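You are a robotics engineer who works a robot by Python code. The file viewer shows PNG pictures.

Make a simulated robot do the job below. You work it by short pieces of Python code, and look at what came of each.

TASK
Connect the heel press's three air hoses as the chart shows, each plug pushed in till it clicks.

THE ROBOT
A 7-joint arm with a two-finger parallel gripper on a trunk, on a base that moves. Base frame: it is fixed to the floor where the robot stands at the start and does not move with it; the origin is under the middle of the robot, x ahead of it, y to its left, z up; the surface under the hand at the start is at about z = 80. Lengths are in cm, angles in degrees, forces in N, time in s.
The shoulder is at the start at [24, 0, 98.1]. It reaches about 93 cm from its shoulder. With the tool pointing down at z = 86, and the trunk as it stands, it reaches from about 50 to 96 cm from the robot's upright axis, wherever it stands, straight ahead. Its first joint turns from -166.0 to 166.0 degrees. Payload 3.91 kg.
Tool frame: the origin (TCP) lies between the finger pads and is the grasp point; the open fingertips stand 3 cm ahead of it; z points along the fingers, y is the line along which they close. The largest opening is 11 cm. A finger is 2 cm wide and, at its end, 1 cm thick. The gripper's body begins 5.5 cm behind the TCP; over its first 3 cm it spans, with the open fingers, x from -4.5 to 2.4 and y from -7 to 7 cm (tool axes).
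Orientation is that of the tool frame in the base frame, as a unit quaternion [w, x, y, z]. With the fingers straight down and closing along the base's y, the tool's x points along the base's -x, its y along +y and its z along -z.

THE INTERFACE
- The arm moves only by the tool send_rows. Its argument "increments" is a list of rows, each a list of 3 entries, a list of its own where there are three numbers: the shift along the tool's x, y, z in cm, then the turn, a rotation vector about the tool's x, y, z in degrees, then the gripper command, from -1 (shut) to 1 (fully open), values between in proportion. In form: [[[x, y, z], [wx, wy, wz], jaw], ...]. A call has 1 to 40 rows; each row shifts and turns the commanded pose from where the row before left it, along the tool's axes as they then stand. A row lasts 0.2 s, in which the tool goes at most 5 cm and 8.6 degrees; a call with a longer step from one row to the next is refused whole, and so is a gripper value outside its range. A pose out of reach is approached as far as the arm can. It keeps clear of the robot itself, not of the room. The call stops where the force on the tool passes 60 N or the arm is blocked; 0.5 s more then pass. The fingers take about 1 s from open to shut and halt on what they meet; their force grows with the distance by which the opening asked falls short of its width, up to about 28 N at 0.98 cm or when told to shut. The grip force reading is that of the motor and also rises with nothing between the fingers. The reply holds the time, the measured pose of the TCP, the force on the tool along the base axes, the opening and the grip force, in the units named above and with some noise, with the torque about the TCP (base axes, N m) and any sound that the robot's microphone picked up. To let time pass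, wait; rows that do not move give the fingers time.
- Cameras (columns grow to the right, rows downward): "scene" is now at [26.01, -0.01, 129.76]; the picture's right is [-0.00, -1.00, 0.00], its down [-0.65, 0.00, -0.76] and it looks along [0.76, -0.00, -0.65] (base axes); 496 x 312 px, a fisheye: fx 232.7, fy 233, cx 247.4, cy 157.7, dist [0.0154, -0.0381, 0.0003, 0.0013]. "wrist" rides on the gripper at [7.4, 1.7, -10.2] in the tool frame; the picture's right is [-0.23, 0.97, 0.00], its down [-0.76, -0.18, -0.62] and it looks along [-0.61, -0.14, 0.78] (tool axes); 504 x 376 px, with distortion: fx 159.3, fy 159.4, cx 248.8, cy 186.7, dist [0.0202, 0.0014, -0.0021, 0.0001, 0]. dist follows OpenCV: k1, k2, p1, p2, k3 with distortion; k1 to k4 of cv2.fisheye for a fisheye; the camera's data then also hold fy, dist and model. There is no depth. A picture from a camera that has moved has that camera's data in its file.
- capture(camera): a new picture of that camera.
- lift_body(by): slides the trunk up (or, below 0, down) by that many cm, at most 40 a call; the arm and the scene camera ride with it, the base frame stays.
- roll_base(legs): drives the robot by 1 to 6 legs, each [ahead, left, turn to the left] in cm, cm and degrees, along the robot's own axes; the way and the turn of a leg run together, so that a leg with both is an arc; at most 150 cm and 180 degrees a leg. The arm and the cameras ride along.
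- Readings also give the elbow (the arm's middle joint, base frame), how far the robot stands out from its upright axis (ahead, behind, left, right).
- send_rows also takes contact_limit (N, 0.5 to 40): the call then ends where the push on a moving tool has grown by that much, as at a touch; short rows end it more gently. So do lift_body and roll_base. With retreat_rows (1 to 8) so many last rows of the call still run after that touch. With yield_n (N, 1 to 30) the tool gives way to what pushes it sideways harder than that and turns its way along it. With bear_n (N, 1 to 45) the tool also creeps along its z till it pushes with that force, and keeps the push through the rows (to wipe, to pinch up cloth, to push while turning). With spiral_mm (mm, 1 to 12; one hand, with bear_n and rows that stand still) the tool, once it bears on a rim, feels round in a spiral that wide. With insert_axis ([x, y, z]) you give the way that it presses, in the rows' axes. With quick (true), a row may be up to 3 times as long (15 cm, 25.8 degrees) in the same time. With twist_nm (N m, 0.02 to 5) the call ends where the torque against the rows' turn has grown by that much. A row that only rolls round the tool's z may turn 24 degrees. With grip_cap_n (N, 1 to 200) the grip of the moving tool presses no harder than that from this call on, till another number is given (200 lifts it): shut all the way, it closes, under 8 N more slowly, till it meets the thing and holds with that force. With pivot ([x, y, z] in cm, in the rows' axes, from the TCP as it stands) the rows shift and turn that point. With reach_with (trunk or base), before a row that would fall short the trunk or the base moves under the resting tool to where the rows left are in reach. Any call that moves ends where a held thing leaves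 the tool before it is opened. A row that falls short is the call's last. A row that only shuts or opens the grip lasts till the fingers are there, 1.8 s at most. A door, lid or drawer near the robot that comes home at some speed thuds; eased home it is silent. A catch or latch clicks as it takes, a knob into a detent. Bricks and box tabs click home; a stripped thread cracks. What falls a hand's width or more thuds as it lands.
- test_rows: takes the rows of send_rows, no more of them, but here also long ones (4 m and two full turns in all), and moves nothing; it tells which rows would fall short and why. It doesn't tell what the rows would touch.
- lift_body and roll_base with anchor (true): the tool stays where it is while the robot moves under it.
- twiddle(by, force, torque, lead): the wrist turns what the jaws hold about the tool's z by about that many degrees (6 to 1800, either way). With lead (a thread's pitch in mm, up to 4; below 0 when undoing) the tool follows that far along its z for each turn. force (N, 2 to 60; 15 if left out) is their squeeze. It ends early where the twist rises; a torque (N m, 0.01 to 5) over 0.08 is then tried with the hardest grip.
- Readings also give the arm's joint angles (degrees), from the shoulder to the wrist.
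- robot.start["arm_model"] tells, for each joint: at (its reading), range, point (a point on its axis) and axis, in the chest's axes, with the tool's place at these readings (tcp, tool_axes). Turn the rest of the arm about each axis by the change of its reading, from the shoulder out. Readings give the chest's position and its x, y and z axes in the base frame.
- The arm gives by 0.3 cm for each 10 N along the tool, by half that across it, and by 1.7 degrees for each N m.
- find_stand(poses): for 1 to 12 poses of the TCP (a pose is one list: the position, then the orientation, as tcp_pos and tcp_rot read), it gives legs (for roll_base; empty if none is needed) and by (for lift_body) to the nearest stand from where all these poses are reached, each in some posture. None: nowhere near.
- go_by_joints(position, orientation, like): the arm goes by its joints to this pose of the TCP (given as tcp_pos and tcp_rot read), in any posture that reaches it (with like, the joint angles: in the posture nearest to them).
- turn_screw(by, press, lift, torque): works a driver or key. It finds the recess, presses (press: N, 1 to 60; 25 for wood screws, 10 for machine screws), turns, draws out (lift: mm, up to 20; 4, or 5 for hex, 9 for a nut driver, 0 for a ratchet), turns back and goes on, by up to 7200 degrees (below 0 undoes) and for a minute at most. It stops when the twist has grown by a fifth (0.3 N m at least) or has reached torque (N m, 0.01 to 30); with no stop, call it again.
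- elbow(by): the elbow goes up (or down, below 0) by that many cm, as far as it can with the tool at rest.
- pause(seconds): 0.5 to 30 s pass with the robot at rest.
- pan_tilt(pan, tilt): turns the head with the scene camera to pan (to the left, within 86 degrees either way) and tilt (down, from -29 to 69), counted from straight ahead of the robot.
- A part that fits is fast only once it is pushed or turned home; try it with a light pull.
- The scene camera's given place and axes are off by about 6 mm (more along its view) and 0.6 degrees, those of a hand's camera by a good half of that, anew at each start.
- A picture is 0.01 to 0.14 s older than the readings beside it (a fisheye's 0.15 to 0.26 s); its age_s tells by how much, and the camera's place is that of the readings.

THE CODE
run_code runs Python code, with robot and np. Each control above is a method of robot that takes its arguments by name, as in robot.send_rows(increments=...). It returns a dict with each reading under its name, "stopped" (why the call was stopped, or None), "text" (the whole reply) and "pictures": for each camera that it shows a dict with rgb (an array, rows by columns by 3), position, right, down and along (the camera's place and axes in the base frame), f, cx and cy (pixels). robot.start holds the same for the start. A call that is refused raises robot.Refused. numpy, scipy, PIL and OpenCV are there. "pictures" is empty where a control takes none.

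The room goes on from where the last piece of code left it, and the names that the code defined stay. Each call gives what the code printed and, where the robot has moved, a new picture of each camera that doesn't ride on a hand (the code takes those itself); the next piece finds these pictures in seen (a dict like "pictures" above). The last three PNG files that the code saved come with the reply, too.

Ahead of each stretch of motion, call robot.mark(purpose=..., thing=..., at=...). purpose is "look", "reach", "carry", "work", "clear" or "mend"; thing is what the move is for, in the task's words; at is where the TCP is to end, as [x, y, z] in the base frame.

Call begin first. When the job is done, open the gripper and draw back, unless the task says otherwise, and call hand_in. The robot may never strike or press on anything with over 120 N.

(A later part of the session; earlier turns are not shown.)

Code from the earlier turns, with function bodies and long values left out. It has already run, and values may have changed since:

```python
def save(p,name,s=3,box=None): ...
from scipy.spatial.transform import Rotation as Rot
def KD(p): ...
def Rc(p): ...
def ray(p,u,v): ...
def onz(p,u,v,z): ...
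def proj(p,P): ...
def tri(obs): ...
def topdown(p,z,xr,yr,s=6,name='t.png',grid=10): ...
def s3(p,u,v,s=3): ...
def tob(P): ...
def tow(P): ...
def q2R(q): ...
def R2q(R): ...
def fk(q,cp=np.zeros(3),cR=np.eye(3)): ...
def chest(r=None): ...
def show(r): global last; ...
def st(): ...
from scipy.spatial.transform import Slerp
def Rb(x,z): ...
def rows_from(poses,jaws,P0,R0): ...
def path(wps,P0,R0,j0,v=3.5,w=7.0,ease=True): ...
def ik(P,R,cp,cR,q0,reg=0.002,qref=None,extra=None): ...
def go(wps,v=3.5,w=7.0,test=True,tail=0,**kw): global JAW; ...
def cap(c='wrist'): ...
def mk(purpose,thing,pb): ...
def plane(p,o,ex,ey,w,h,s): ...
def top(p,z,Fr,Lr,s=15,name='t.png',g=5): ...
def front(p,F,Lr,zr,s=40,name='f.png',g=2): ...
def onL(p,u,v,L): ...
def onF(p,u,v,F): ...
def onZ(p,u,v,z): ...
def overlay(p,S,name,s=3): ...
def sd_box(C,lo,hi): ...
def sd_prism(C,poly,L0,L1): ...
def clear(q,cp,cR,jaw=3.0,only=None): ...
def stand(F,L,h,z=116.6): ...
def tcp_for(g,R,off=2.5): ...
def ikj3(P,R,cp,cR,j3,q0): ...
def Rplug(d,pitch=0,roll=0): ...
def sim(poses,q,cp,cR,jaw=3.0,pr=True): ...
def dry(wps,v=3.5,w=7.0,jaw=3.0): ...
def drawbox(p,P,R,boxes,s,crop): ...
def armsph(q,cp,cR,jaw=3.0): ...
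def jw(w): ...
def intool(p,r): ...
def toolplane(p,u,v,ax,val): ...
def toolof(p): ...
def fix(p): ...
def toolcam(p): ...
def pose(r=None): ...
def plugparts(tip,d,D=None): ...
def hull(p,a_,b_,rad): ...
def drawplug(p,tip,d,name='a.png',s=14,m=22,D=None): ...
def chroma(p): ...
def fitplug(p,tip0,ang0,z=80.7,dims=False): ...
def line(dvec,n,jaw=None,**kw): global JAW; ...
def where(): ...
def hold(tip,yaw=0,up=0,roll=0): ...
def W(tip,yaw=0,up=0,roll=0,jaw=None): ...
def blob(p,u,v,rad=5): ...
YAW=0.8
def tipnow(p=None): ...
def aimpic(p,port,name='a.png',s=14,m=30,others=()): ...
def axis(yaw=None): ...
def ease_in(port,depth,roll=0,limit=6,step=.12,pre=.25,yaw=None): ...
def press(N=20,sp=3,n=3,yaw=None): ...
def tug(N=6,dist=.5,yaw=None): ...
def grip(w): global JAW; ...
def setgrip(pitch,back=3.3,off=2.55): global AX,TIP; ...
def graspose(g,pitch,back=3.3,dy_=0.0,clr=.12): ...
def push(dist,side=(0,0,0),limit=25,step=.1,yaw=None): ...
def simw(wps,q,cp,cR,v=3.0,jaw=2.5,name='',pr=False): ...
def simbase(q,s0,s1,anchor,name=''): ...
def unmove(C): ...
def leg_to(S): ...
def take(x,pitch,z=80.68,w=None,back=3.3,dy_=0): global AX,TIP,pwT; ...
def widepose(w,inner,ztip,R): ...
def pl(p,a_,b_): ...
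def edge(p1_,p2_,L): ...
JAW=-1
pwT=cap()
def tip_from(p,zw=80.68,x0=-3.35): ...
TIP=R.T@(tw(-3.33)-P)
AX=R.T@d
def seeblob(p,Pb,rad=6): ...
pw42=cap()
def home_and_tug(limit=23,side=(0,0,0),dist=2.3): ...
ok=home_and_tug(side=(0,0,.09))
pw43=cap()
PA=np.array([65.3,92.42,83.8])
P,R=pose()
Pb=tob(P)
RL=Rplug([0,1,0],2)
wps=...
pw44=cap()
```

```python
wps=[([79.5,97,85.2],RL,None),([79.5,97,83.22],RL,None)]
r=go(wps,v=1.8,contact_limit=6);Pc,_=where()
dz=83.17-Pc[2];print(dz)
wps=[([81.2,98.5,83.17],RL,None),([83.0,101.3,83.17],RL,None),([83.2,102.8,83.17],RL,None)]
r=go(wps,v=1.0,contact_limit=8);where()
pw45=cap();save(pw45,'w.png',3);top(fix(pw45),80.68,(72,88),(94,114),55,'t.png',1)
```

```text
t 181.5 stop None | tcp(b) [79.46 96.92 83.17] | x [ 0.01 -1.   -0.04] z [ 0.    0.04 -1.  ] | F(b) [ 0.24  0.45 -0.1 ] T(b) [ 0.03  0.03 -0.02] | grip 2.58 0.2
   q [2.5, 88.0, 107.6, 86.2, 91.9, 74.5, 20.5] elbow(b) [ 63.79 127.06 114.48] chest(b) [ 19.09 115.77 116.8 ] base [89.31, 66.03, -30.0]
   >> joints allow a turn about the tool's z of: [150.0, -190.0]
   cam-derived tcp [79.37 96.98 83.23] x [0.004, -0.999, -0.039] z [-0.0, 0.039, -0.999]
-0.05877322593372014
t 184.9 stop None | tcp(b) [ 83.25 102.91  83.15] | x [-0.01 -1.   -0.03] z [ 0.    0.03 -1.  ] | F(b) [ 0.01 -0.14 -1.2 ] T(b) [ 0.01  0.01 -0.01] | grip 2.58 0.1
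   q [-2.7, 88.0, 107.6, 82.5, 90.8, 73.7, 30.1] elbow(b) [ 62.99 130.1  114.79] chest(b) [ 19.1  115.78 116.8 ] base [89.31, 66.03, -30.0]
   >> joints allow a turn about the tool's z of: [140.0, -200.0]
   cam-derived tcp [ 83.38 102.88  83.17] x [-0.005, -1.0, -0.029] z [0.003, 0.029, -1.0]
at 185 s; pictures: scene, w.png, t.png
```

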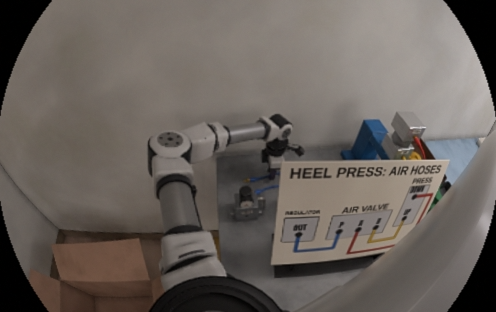

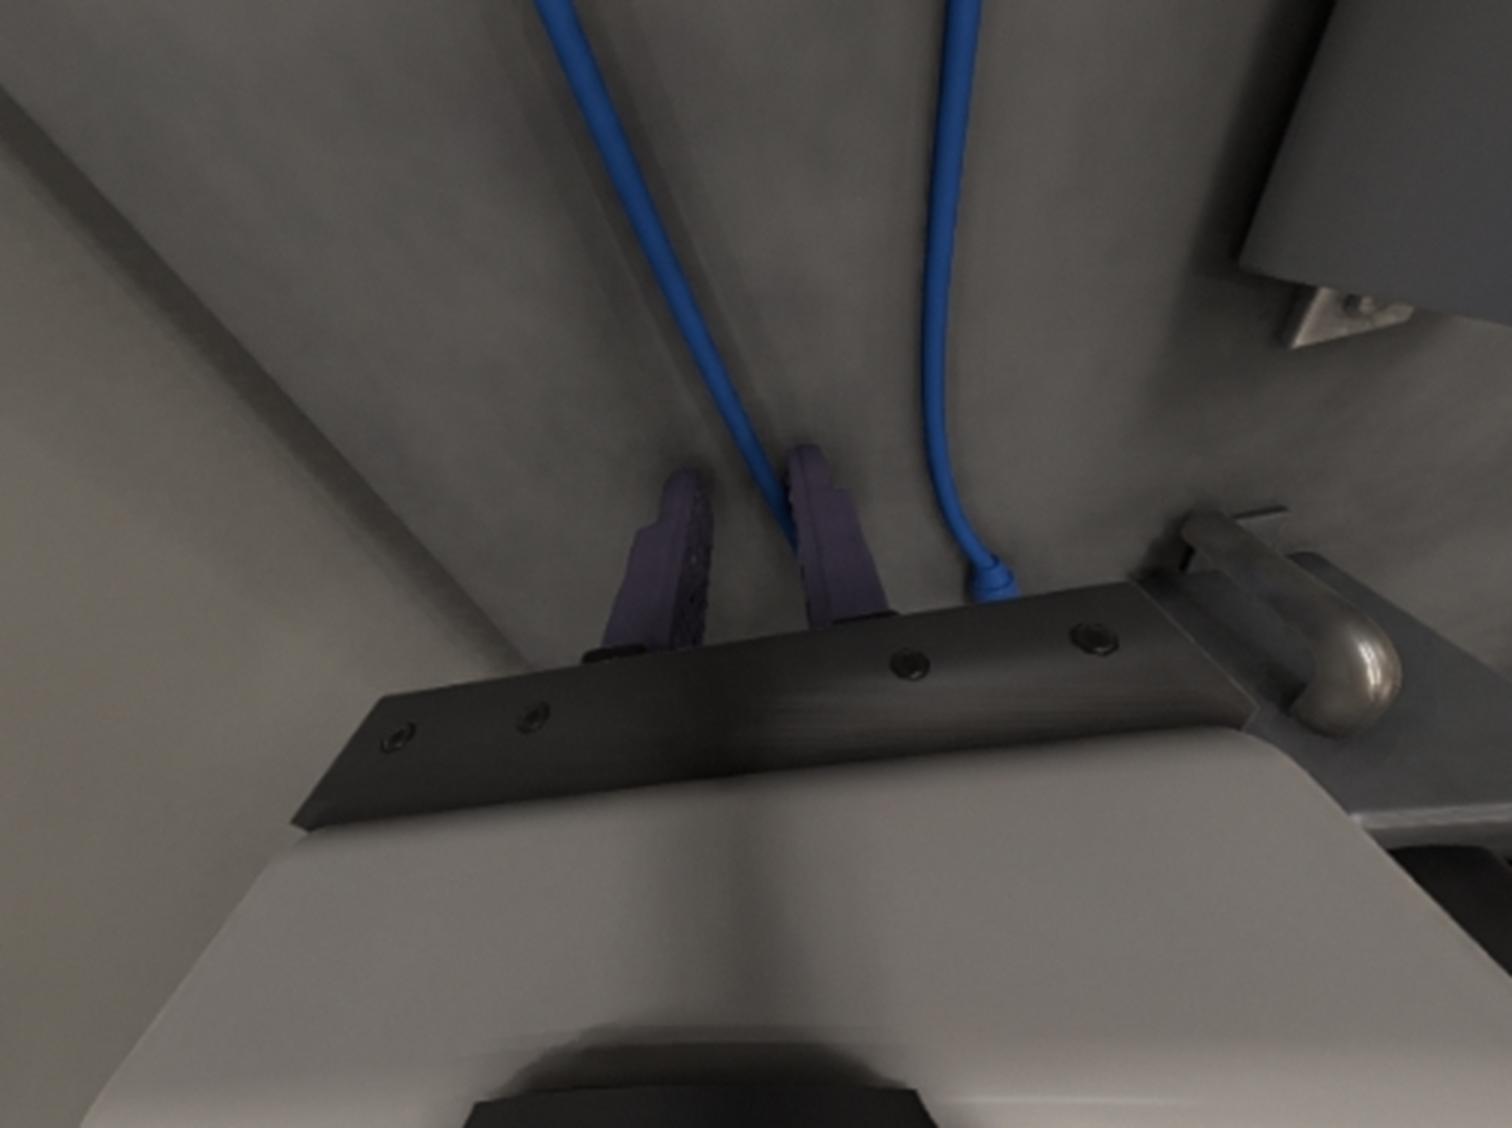

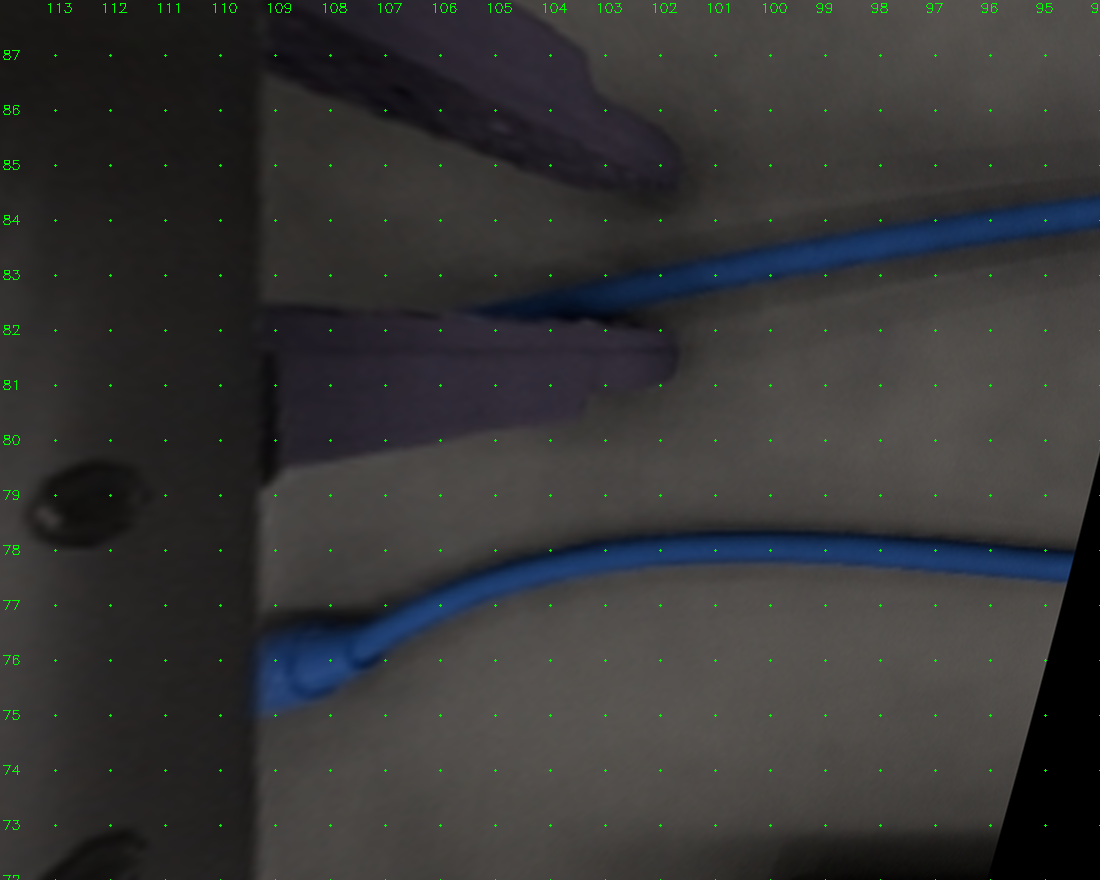

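```python
def Ryaw(a_,p_=2,ro=0): return Rplug([np.cos(np.radians(a_)),np.sin(np.radians(a_)),0],p_,ro)
r=go([([82.3,103.6,83.25],Ryaw(98),jw(3.0)),([81.75,105.2,83.3],Ryaw(103),None)],v=1.0,contact_limit=6);where()
pw46=cap();save(pw46,'a.png',6,(170,100,370,230));top(fix(pw46),80.68,(72,88),(96,116),55,'t.png',1)
```

```text
t 186.7 stop None | tcp(b) [ 81.51 105.08  83.26] | x [ 0.23 -0.97 -0.04] z [-0.    0.04 -1.  ] | F(b) [-0.55 -0.19  0.2 ] T(b) [0.01 0.   0.01] | grip 2.96 0.0
   q [-7.0, 88.1, 107.6, 88.0, 92.3, 74.3, 15.4] elbow(b) [ 62.28 132.85 114.79] chest(b) [ 19.21 115.62 116.94] base [89.31, 66.03, -30.0]
   >> joints allow a turn about the tool's z of: [150.0, -190.0]
   cam-derived tcp [ 81.43 105.19  83.29] x [0.226, -0.973, -0.037] z [-0.002, 0.037, -0.999]
at 187 s; pictures: scene, a.png, t.png
```

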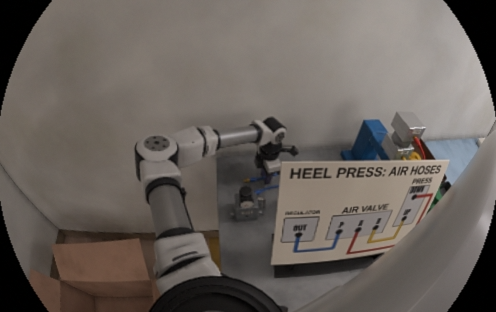

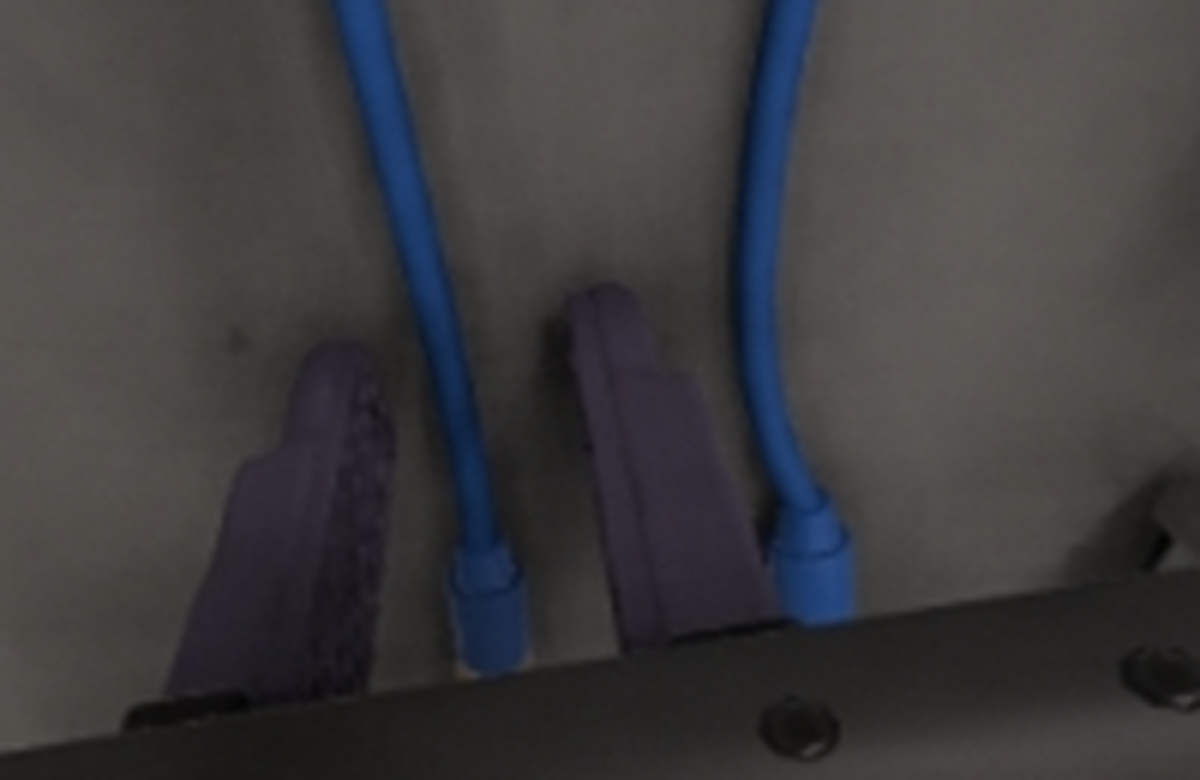

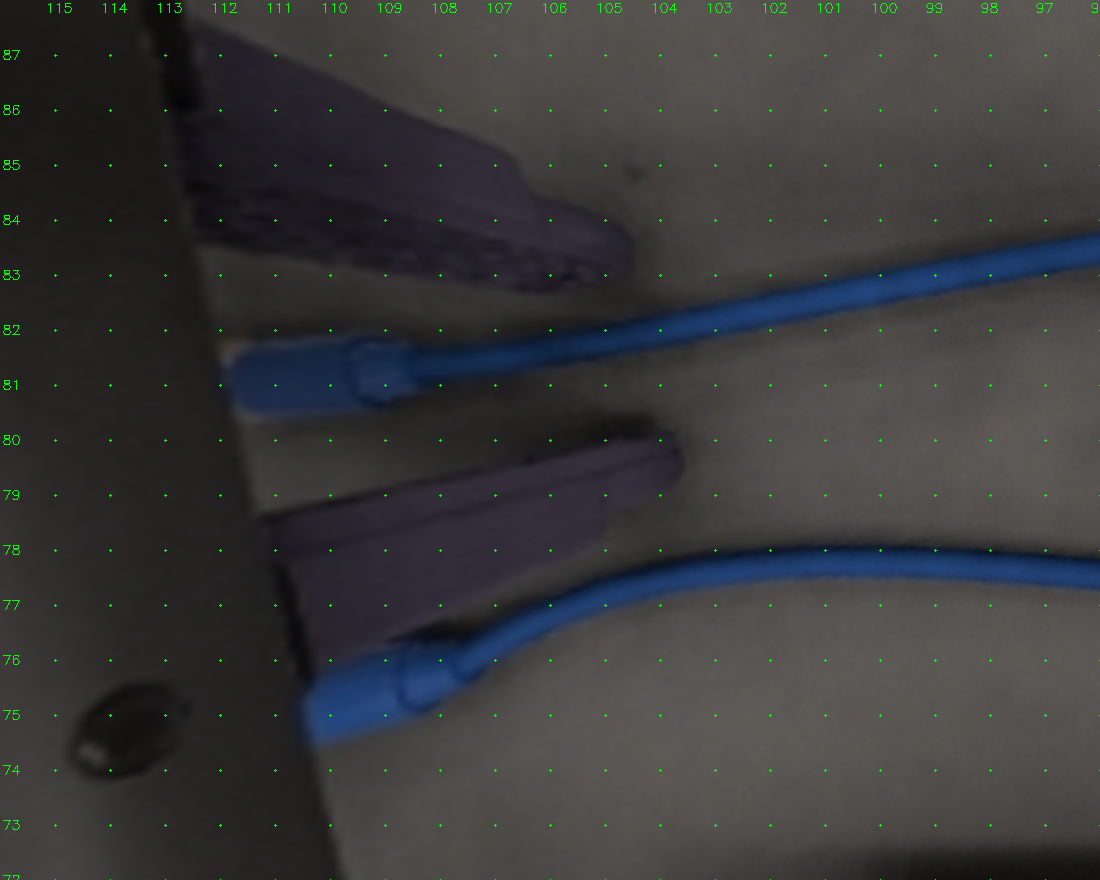

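```python
def settle_take(x,pitch,z=80.68,back=3.3):
    global TIP,AX,pwT
    pwT=cap();x,c,g=fitplug(pwT,x[:2],x[2],z=z);P0,R0=toolof(pwT);print('fit',x,c,'tip in tool',R0.T@(g[0]-P0),R0.T@g[1])
    Pg,Rg=graspose(g,pitch,back,0,clr=.16)
    if c>40 or np.linalg.norm(tob(P0)-Pg)>1.2: drawplug(fix(pwT),*g,s=10,m=30);print('NOT CLOSED');return x,g
    sl=Slerp([0,1],Rot.from_matrix([R0,Rg]))
    rows=rows_from([(P0+(tow(Pg)-P0)*t,sl(t).as_matrix()) for t in(.5,1,1)],[JAW,jw(2.2),-1],P0,R0)
    r=robot.send_rows(increments=rows);globals()['JAW']=-1;show(r)
    pwT=cap();P,R=toolof(pwT);TIP=R.T@(g[0]-P);print('raw',TIP);TIP[1]=0;AX=R.T@g[1];AX[1]=0;AX/=np.linalg.norm(AX);print('TIP',TIP,AX)
    drawplug(fix(pwT),P+R@TIP,R@AX,s=10,m=30);return x,g
r=go([([81.25,107.5,83.25],Ryaw(97),None),([81.15,109.9,83.22],Ryaw(94),jw(2.6))],v=1.2,contact_limit=6)
x,g=settle_take([80.95,113.3,94],2)
```

```text
t 189.1 stop None | tcp(b) [ 81.32 109.91  83.17] | x [ 0.07 -1.   -0.03] z [-0.    0.03 -1.  ] | F(b) [-0.76  0.5   0.3 ] T(b) [-0.02  0.01  0.02] | grip 2.69 0.1
   q [-13.2, 89.0, 108.6, 91.3, 92.6, 73.2, 27.3] elbow(b) [ 60.33 136.09 115.3 ] chest(b) [ 19.2  115.63 116.94] base [89.31, 66.03, -30.0]
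   >> joints allow a turn about the tool's z of: [140.0, -200.0]
fit [ 80.97 113.43  95.13] 7.312415633595178 tip in tool [-3.46  0.07  2.77] [-1.    0.02  0.03]
t 190.0 stop None | tcp(b) [ 81.31 109.95  83.09] | x [ 0.09 -1.   -0.04] z [-0.    0.04 -1.  ] | F(b) [-0.69 -0.21  0.2 ] T(b) [-0.    0.01  0.05] | grip 1.27 27.7
   q [-13.3, 88.9, 108.7, 91.2, 92.6, 73.2, 26.4] elbow(b) [ 60.48 135.94 115.19] chest(b) [ 19.2  115.63 116.94] base [89.31, 66.03, -30.0]
   >> joints allow a turn about the tool's z of: [140.0, -200.0]
raw [-3.34 -0.04  2.5 ]
TIP [-3.34  0.    2.5 ] [-1.    0.    0.03]
at 190 s; pictures: scene, a.png
```

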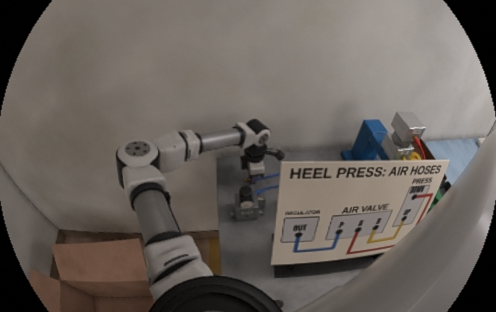

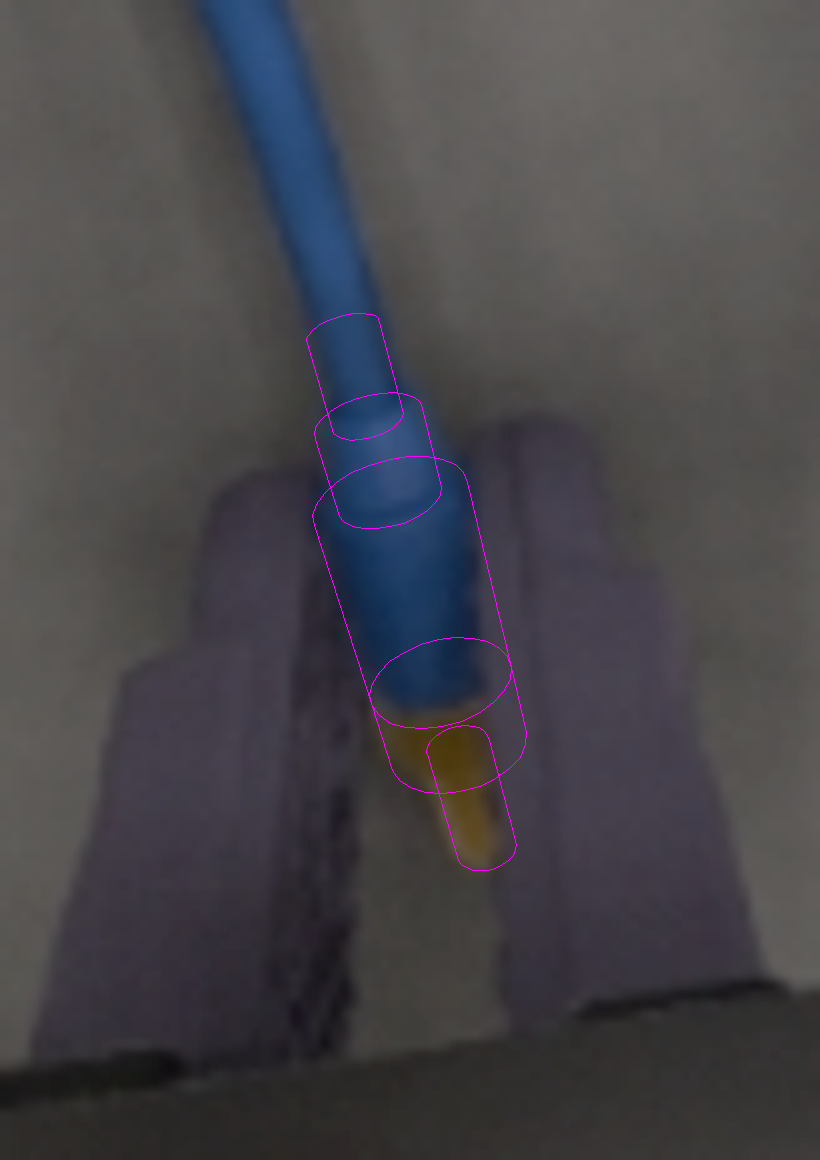

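```python
TIP=np.array([-3.3,0,2.6]);PP=np.array([65.25,97.47,83.8]);RO=-4
wps=[W([80,112,88],92),W([75,105,96],68),W([68.5,99,95.5],40,0,-2),W([64.9,97.8,90.5],20,0,RO)]
o=dry(wps+[W([64.4,97.6,86],6,0,RO),W(PP-[.6,0,0],YAW,0,RO),W(PP+[1.4,0,0],YAW,0,RO)],v=2.5,jaw=1.4)
mk('carry','blue air hose plug to valve port P',hold(PP-[.6,0,0],YAW,0,RO)[0])
if min(min(x_[1][0],x_[2][0]) for x_ in o)>.5:
    r=go(wps,v=2.5)
p16=cap('scene');pw47=cap();save(pw47,'w.png',3);save(p16,'s.png',5,(190,100,470,290))
```

```text
0 [ 81.22 109.96  83.98] [-14.  90. 108.  92.  92.  74.  27.] (9.0, 'wr', 'wall') (4.4, 'bo', 'reg') err 0.0
3 [ 80.15 108.66  90.36] [-15.  95. 103.  97.  88.  78.  27.] (10.1, 'wr', 'wall') (5.1, 'bo', 'knob') err 0.0
6 [ 76.99 105.04  96.41] [-14. 100.  98. 103.  83.  82.  34.] (13.3, 'wr', 'wall') (9.5, 'bo', 'knob') err 0.0
9 [ 72.29 100.64  98.46] [-10. 101.  95. 109.  82.  84.  40.] (11.3, 'fo', 'chart') (11.5, 'bo', 'supL') err 0.0
12 [66.46 96.85 98.05] [ -6. 101.  94. 116.  82.  84.  49.] (5.8, 'wr', 'chart') (5.4, 'cam', 'chart') err 0.0
15 [61.97 96.48 93.53] [ -4.  98.  99. 122.  88.  82.  61.] (2.6, 'wr', 'chart') (1.5, 'cam', 'chart') err 0.0
18 [61.16 97.23 86.61] [ -3.  93. 108. 123.  98.  77.  77.] (2.8, 'wr', 'supL') (1.0, 'cam', 'supL') err 0.0
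20 [63.27 97.25 86.28] [ -3.  93. 108. 119.  98.  77.  82.] (4.3, 'wr', 'supL') (0.6, 'cam', 'supL') err 0.0
min (2.5, 'wr', 'chart') (0.6, 'cam', 'supL')
21 rows; every row is in reach
t 193.8 stop None | tcp(b) [61.95 96.4  92.86] | x [-0.94 -0.34 -0.04] z [ 0.01  0.08 -1.  ] | F(b) [0.73 0.56 0.3 ] T(b) [-0.01 -0.03  0.05] | grip 1.27 28.2
   q [-3.1, 97.7, 100.3, 121.6, 88.7, 81.7, 62.5] elbow(b) [ 62.59 130.36 121.53] chest(b) [ 19.2  115.63 116.94] base [89.31, 66.03, -30.0]
   >> joints allow a turn about the tool's z of: [110.0, -230.0]
at 194 s; pictures: scene, w.png, s.png
```

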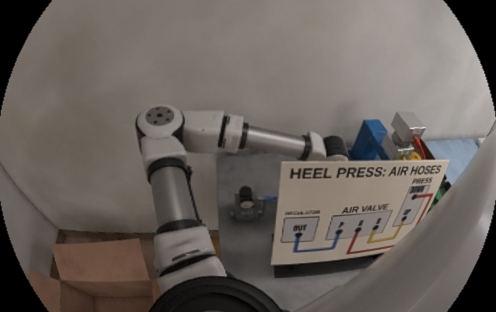

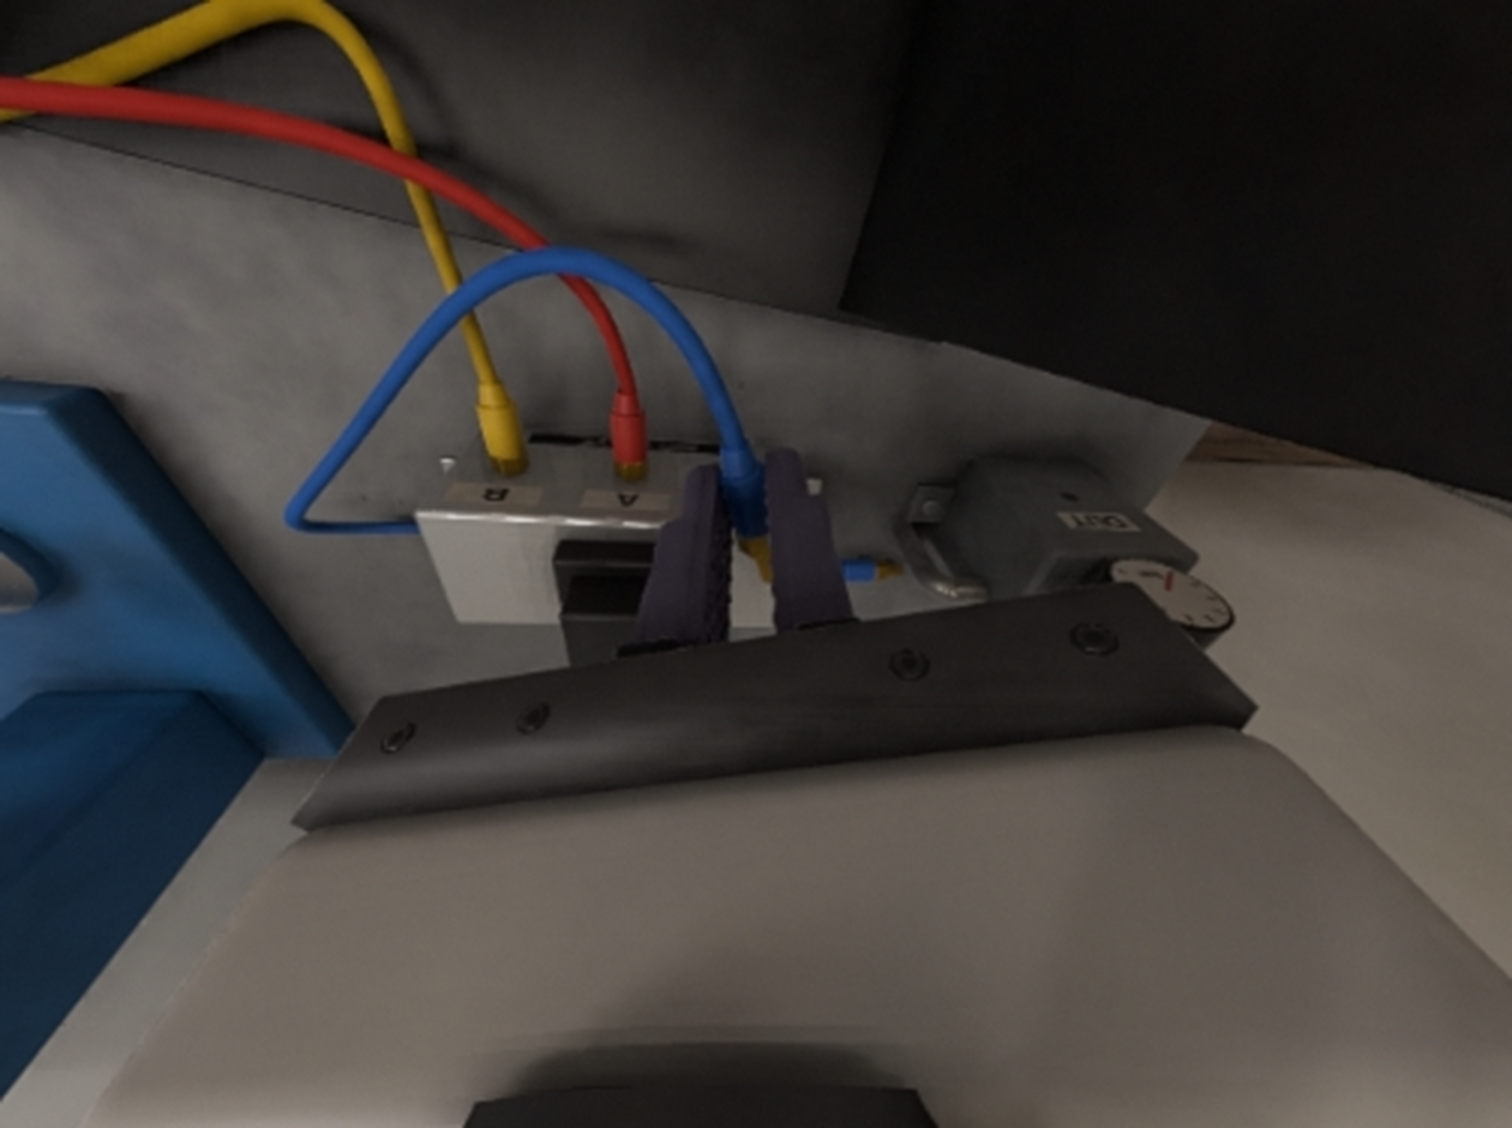

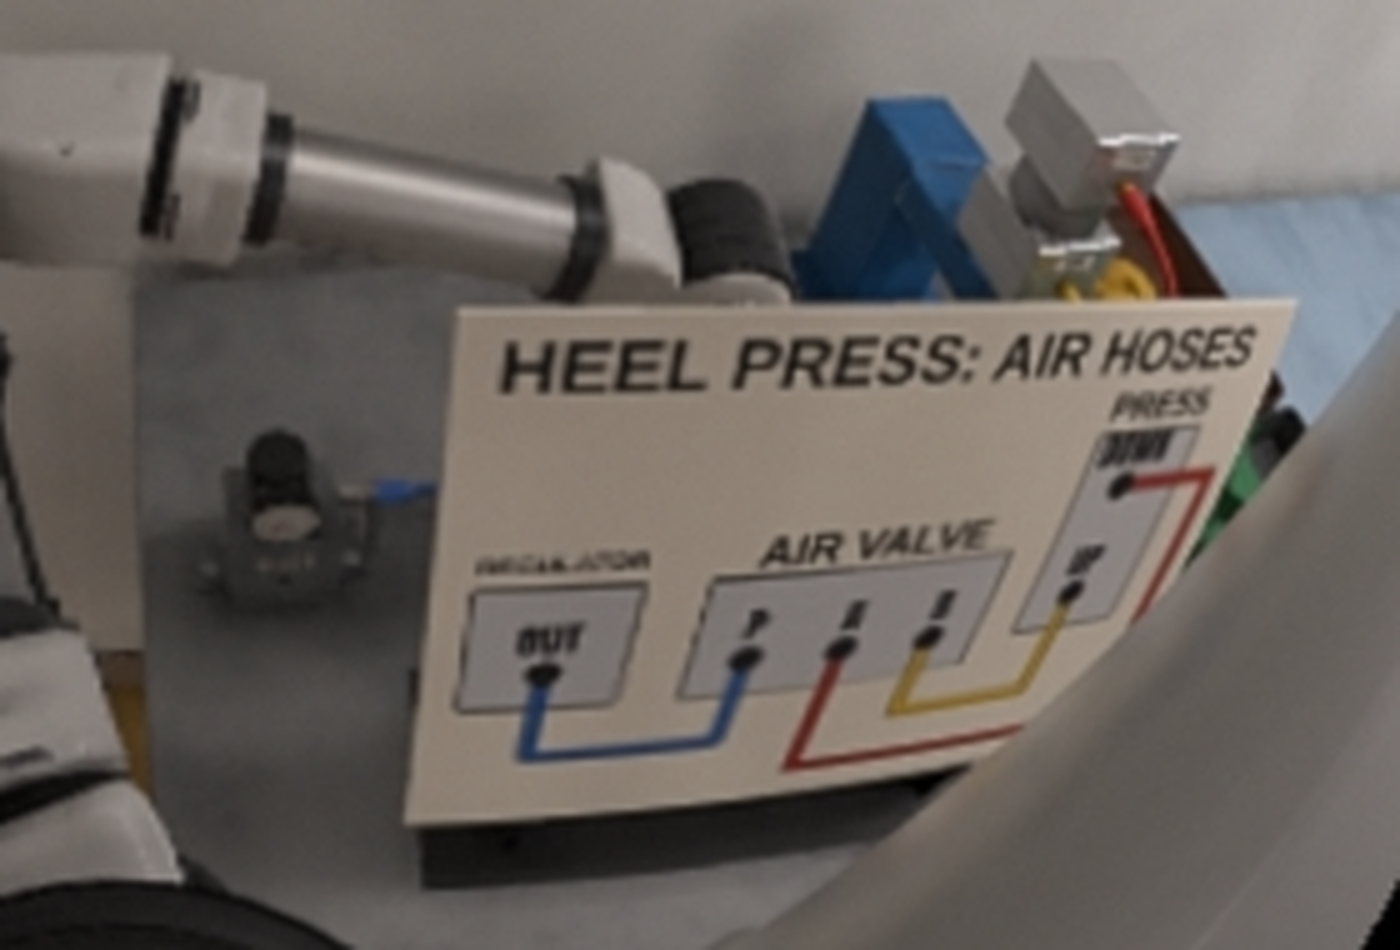

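```python
r=go([W([64.3,97.6,86.3],7,0,RO),W(PP-[.6,0,0],YAW,0,RO)],v=1.6,contact_limit=7)
pw48=cap();print(tipnow(pw48));aimpic(pw48,PP);front(fix(pw48),65.25,(88,104),(78,90),60,'f.png',1);save(pw48,'w.png',3)
```

```text
t 197.0 stop None | tcp(b) [61.23 97.15 86.26] | x [-1.   -0.01 -0.04] z [ 0.04  0.07 -1.  ] | F(b) [ 1.04  0.31 -0.5 ] T(b) [-0.05  0.02  0.06] | grip 1.27 28.2
   q [-2.7, 93.1, 108.4, 122.2, 98.6, 77.1, 78.9] elbow(b) [ 62.92 130.15 117.89] chest(b) [ 19.2  115.63 116.94] base [89.31, 66.03, -30.0]
   >> joints allow a turn about the tool's z of: [90.0, -260.0]
(array([64.58, 97.48, 83.94]), array([ 1.  ,  0.02, -0.  ]))
at 197 s; pictures: scene, a.png, f.png, w.png
```

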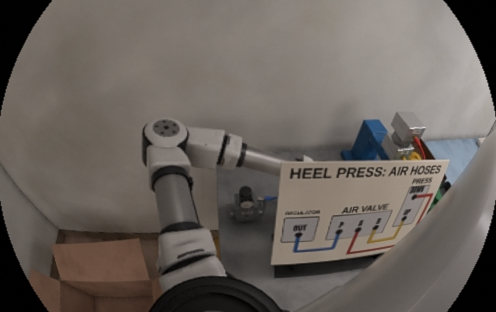

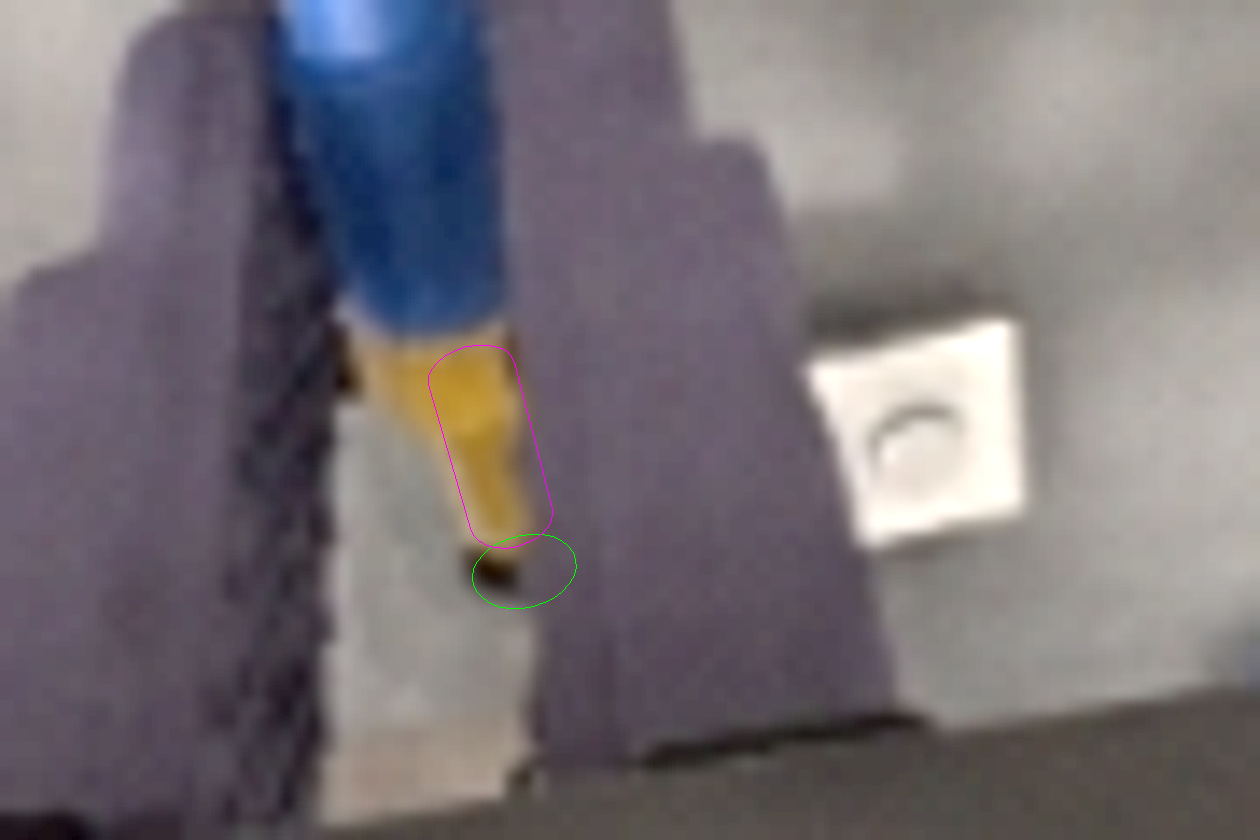

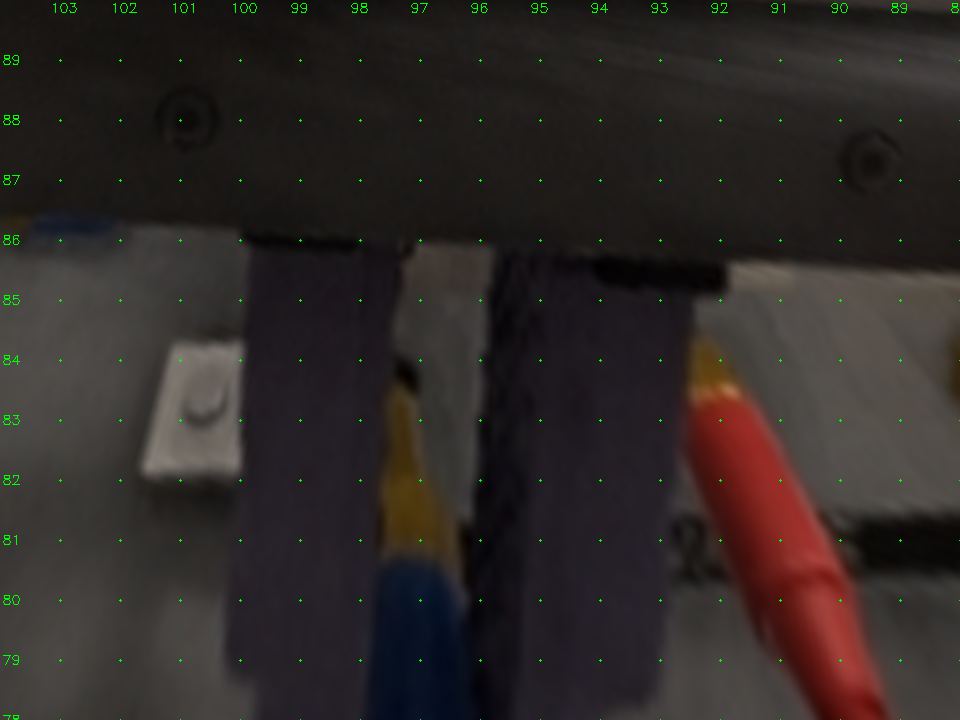

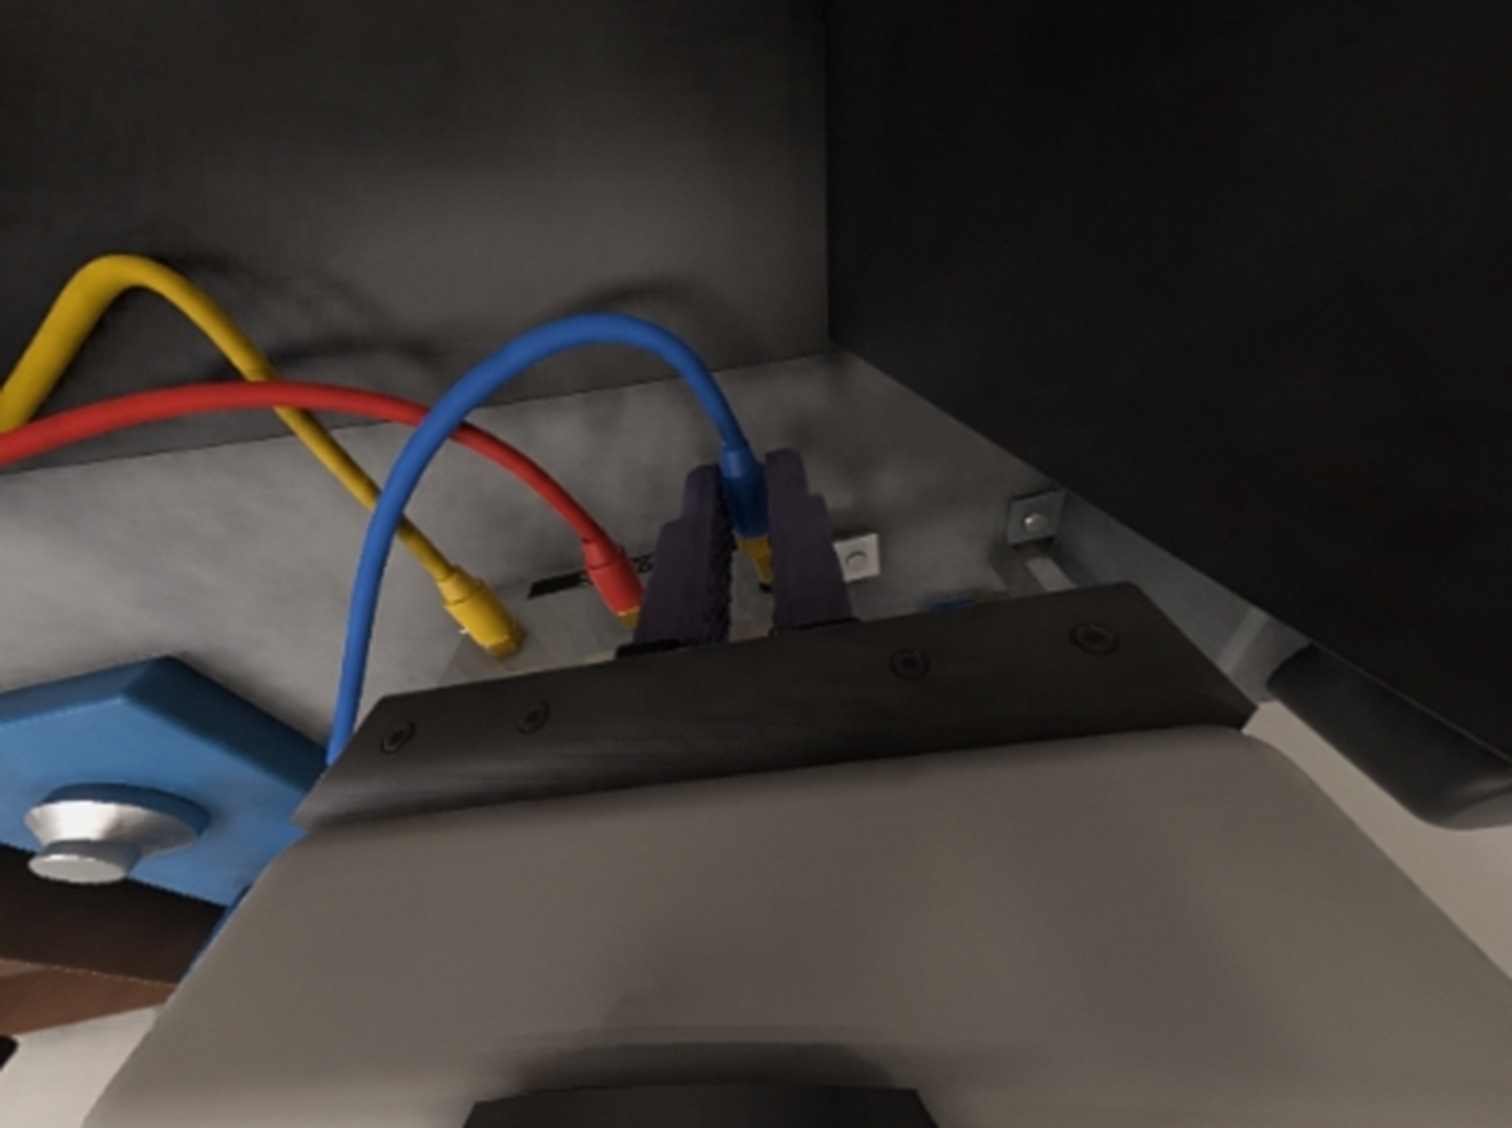

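```python
PP=np.array([65.25,97.46,83.7])
mk('work','blue air hose plug into valve port P',hold(PP+axis()*1.4,YAW,0,RO)[0])
r=ease_in(PP,1.7,RO,limit=9,pre=.3)
pw49=cap();aimpic(pw49,PP)
```

```text
t 200.6 stop stopped in row 15: the force on the tool changed by as much as was asked; the commanded pose now lies on the row's line, as far along as the tool got | tcp(b) [62.73 97.27 86.11] | x [-1.   -0.01 -0.03] z [ 0.03  0.07 -1.  ] | F(b) [-0.52 -0.47 -0.2 ] T(b) [-0.04  0.05  0.01] | grip 1.27 27.8
   q [-2.8, 93.0, 108.4, 119.9, 97.9, 76.8, 81.7] elbow(b) [ 63.08 129.96 117.68] chest(b) [ 19.2  115.63 116.94] base [89.32, 66.02, -30.0]
   >> joints allow a turn about the tool's z of: [90.0, -260.0]
   >> stopped in row 15: the force on the tool changed by as much as was asked; the commanded pose now lies on the row's line, as far along as the tool got
   tip (array([65.81, 97.37, 83.75]), array([ 1.  ,  0.01, -0.01]))
at 201 s; pictures: scene, a.png
```

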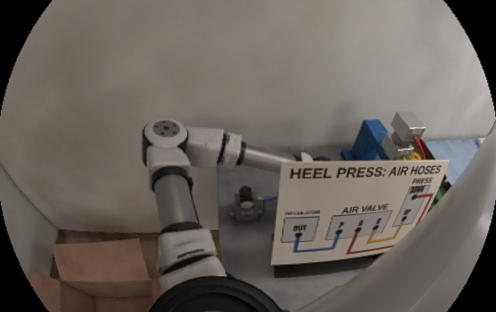

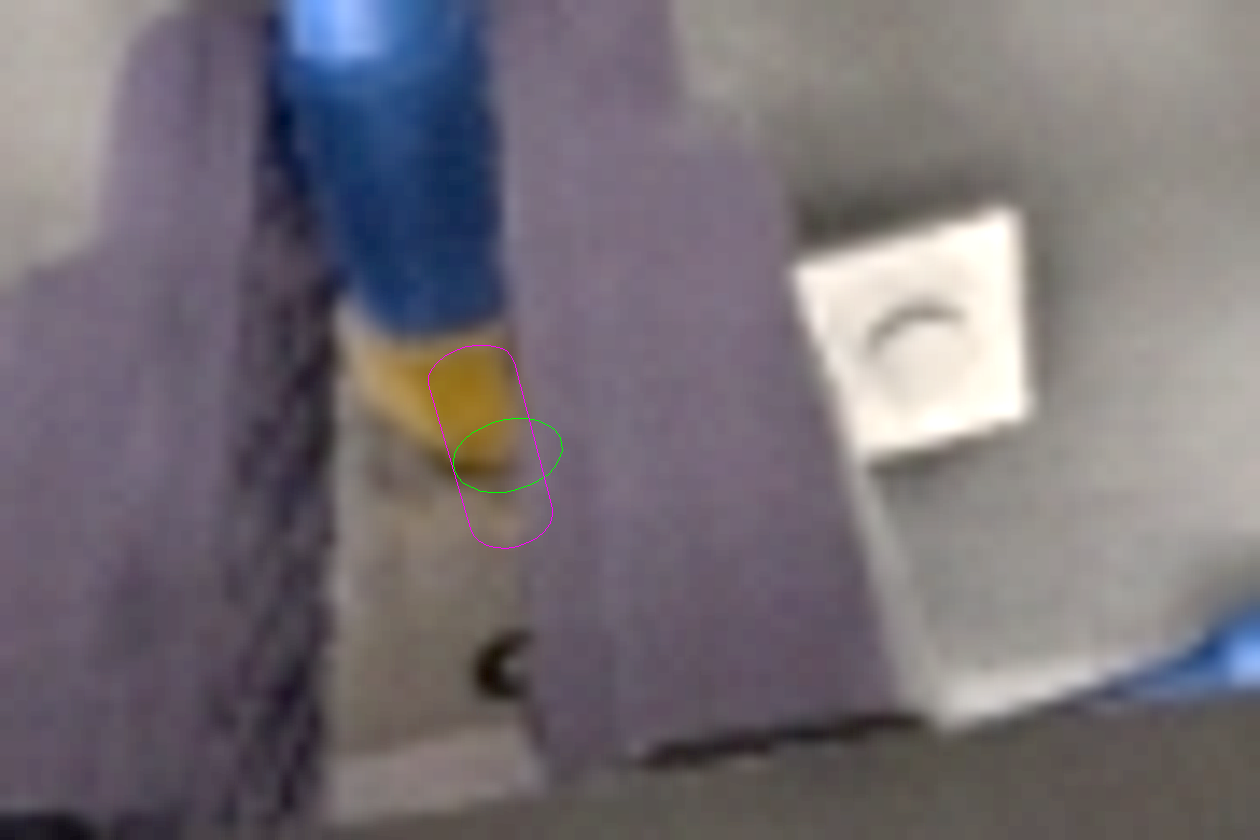

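```python
ok=home_and_tug();print(ok)
pw50=cap();aimpic(pw50,PP);save(pw50,'w.png',3)
```

```text
t 204.1 stop stopped in row 13: the force on the tool changed by as much as was asked; the commanded pose now lies on the row's line, as far along as the tool got | tcp(b) [63.2  97.22 86.26] | x [-1.   -0.01 -0.02] z [ 0.02  0.07 -1.  ] | F(b) [-3.79  1.07  2.7 ] T(b) [-0.    0.08  0.04] | grip 1.27 27.9
   q [-2.9, 93.0, 108.2, 118.7, 97.0, 76.6, 83.1] elbow(b) [ 63.05 130.07 117.92] chest(b) [ 19.18 115.63 116.95] base [89.32, 66.01, -30.0]
   >> joints allow a turn about the tool's z of: [90.0, -270.0]
   >> heard: snap
   >> stopped in row 13: the force on the tool changed by as much as was asked; the commanded pose now lies on the row's line, as far along as the tool got
   tip (array([66.52, 97.56, 83.75]), array([ 1.  ,  0.01, -0.02]))
t 206.5 stop stopped in row 10: the force on the tool changed by as much as was asked; the commanded pose now lies on the row's line, as far along as the tool got | tcp(b) [63.15 97.22 86.23] | x [-1.   -0.01 -0.04] z [ 0.03  0.07 -1.  ] | F(b) [ 0.77  0.14 -0.6 ] T(b) [0.   0.04 0.05] | grip 1.27 28.3
   q [-3.0, 93.3, 108.4, 119.4, 98.1, 76.4, 82.1] elbow(b) [ 62.65 130.12 118.07] chest(b) [ 19.2  115.63 116.94] base [89.31, 66.04, -30.0]
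   >> joints allow a turn about the tool's z of: [90.0, -270.0]
   >> stopped in row 10: the force on the tool changed by as much as was asked; the commanded pose now lies on the row's line, as far along as the tool got
moved [-0.16 -0.11  0.12]
True
at 207 s; pictures: scene, a.png, w.png
```

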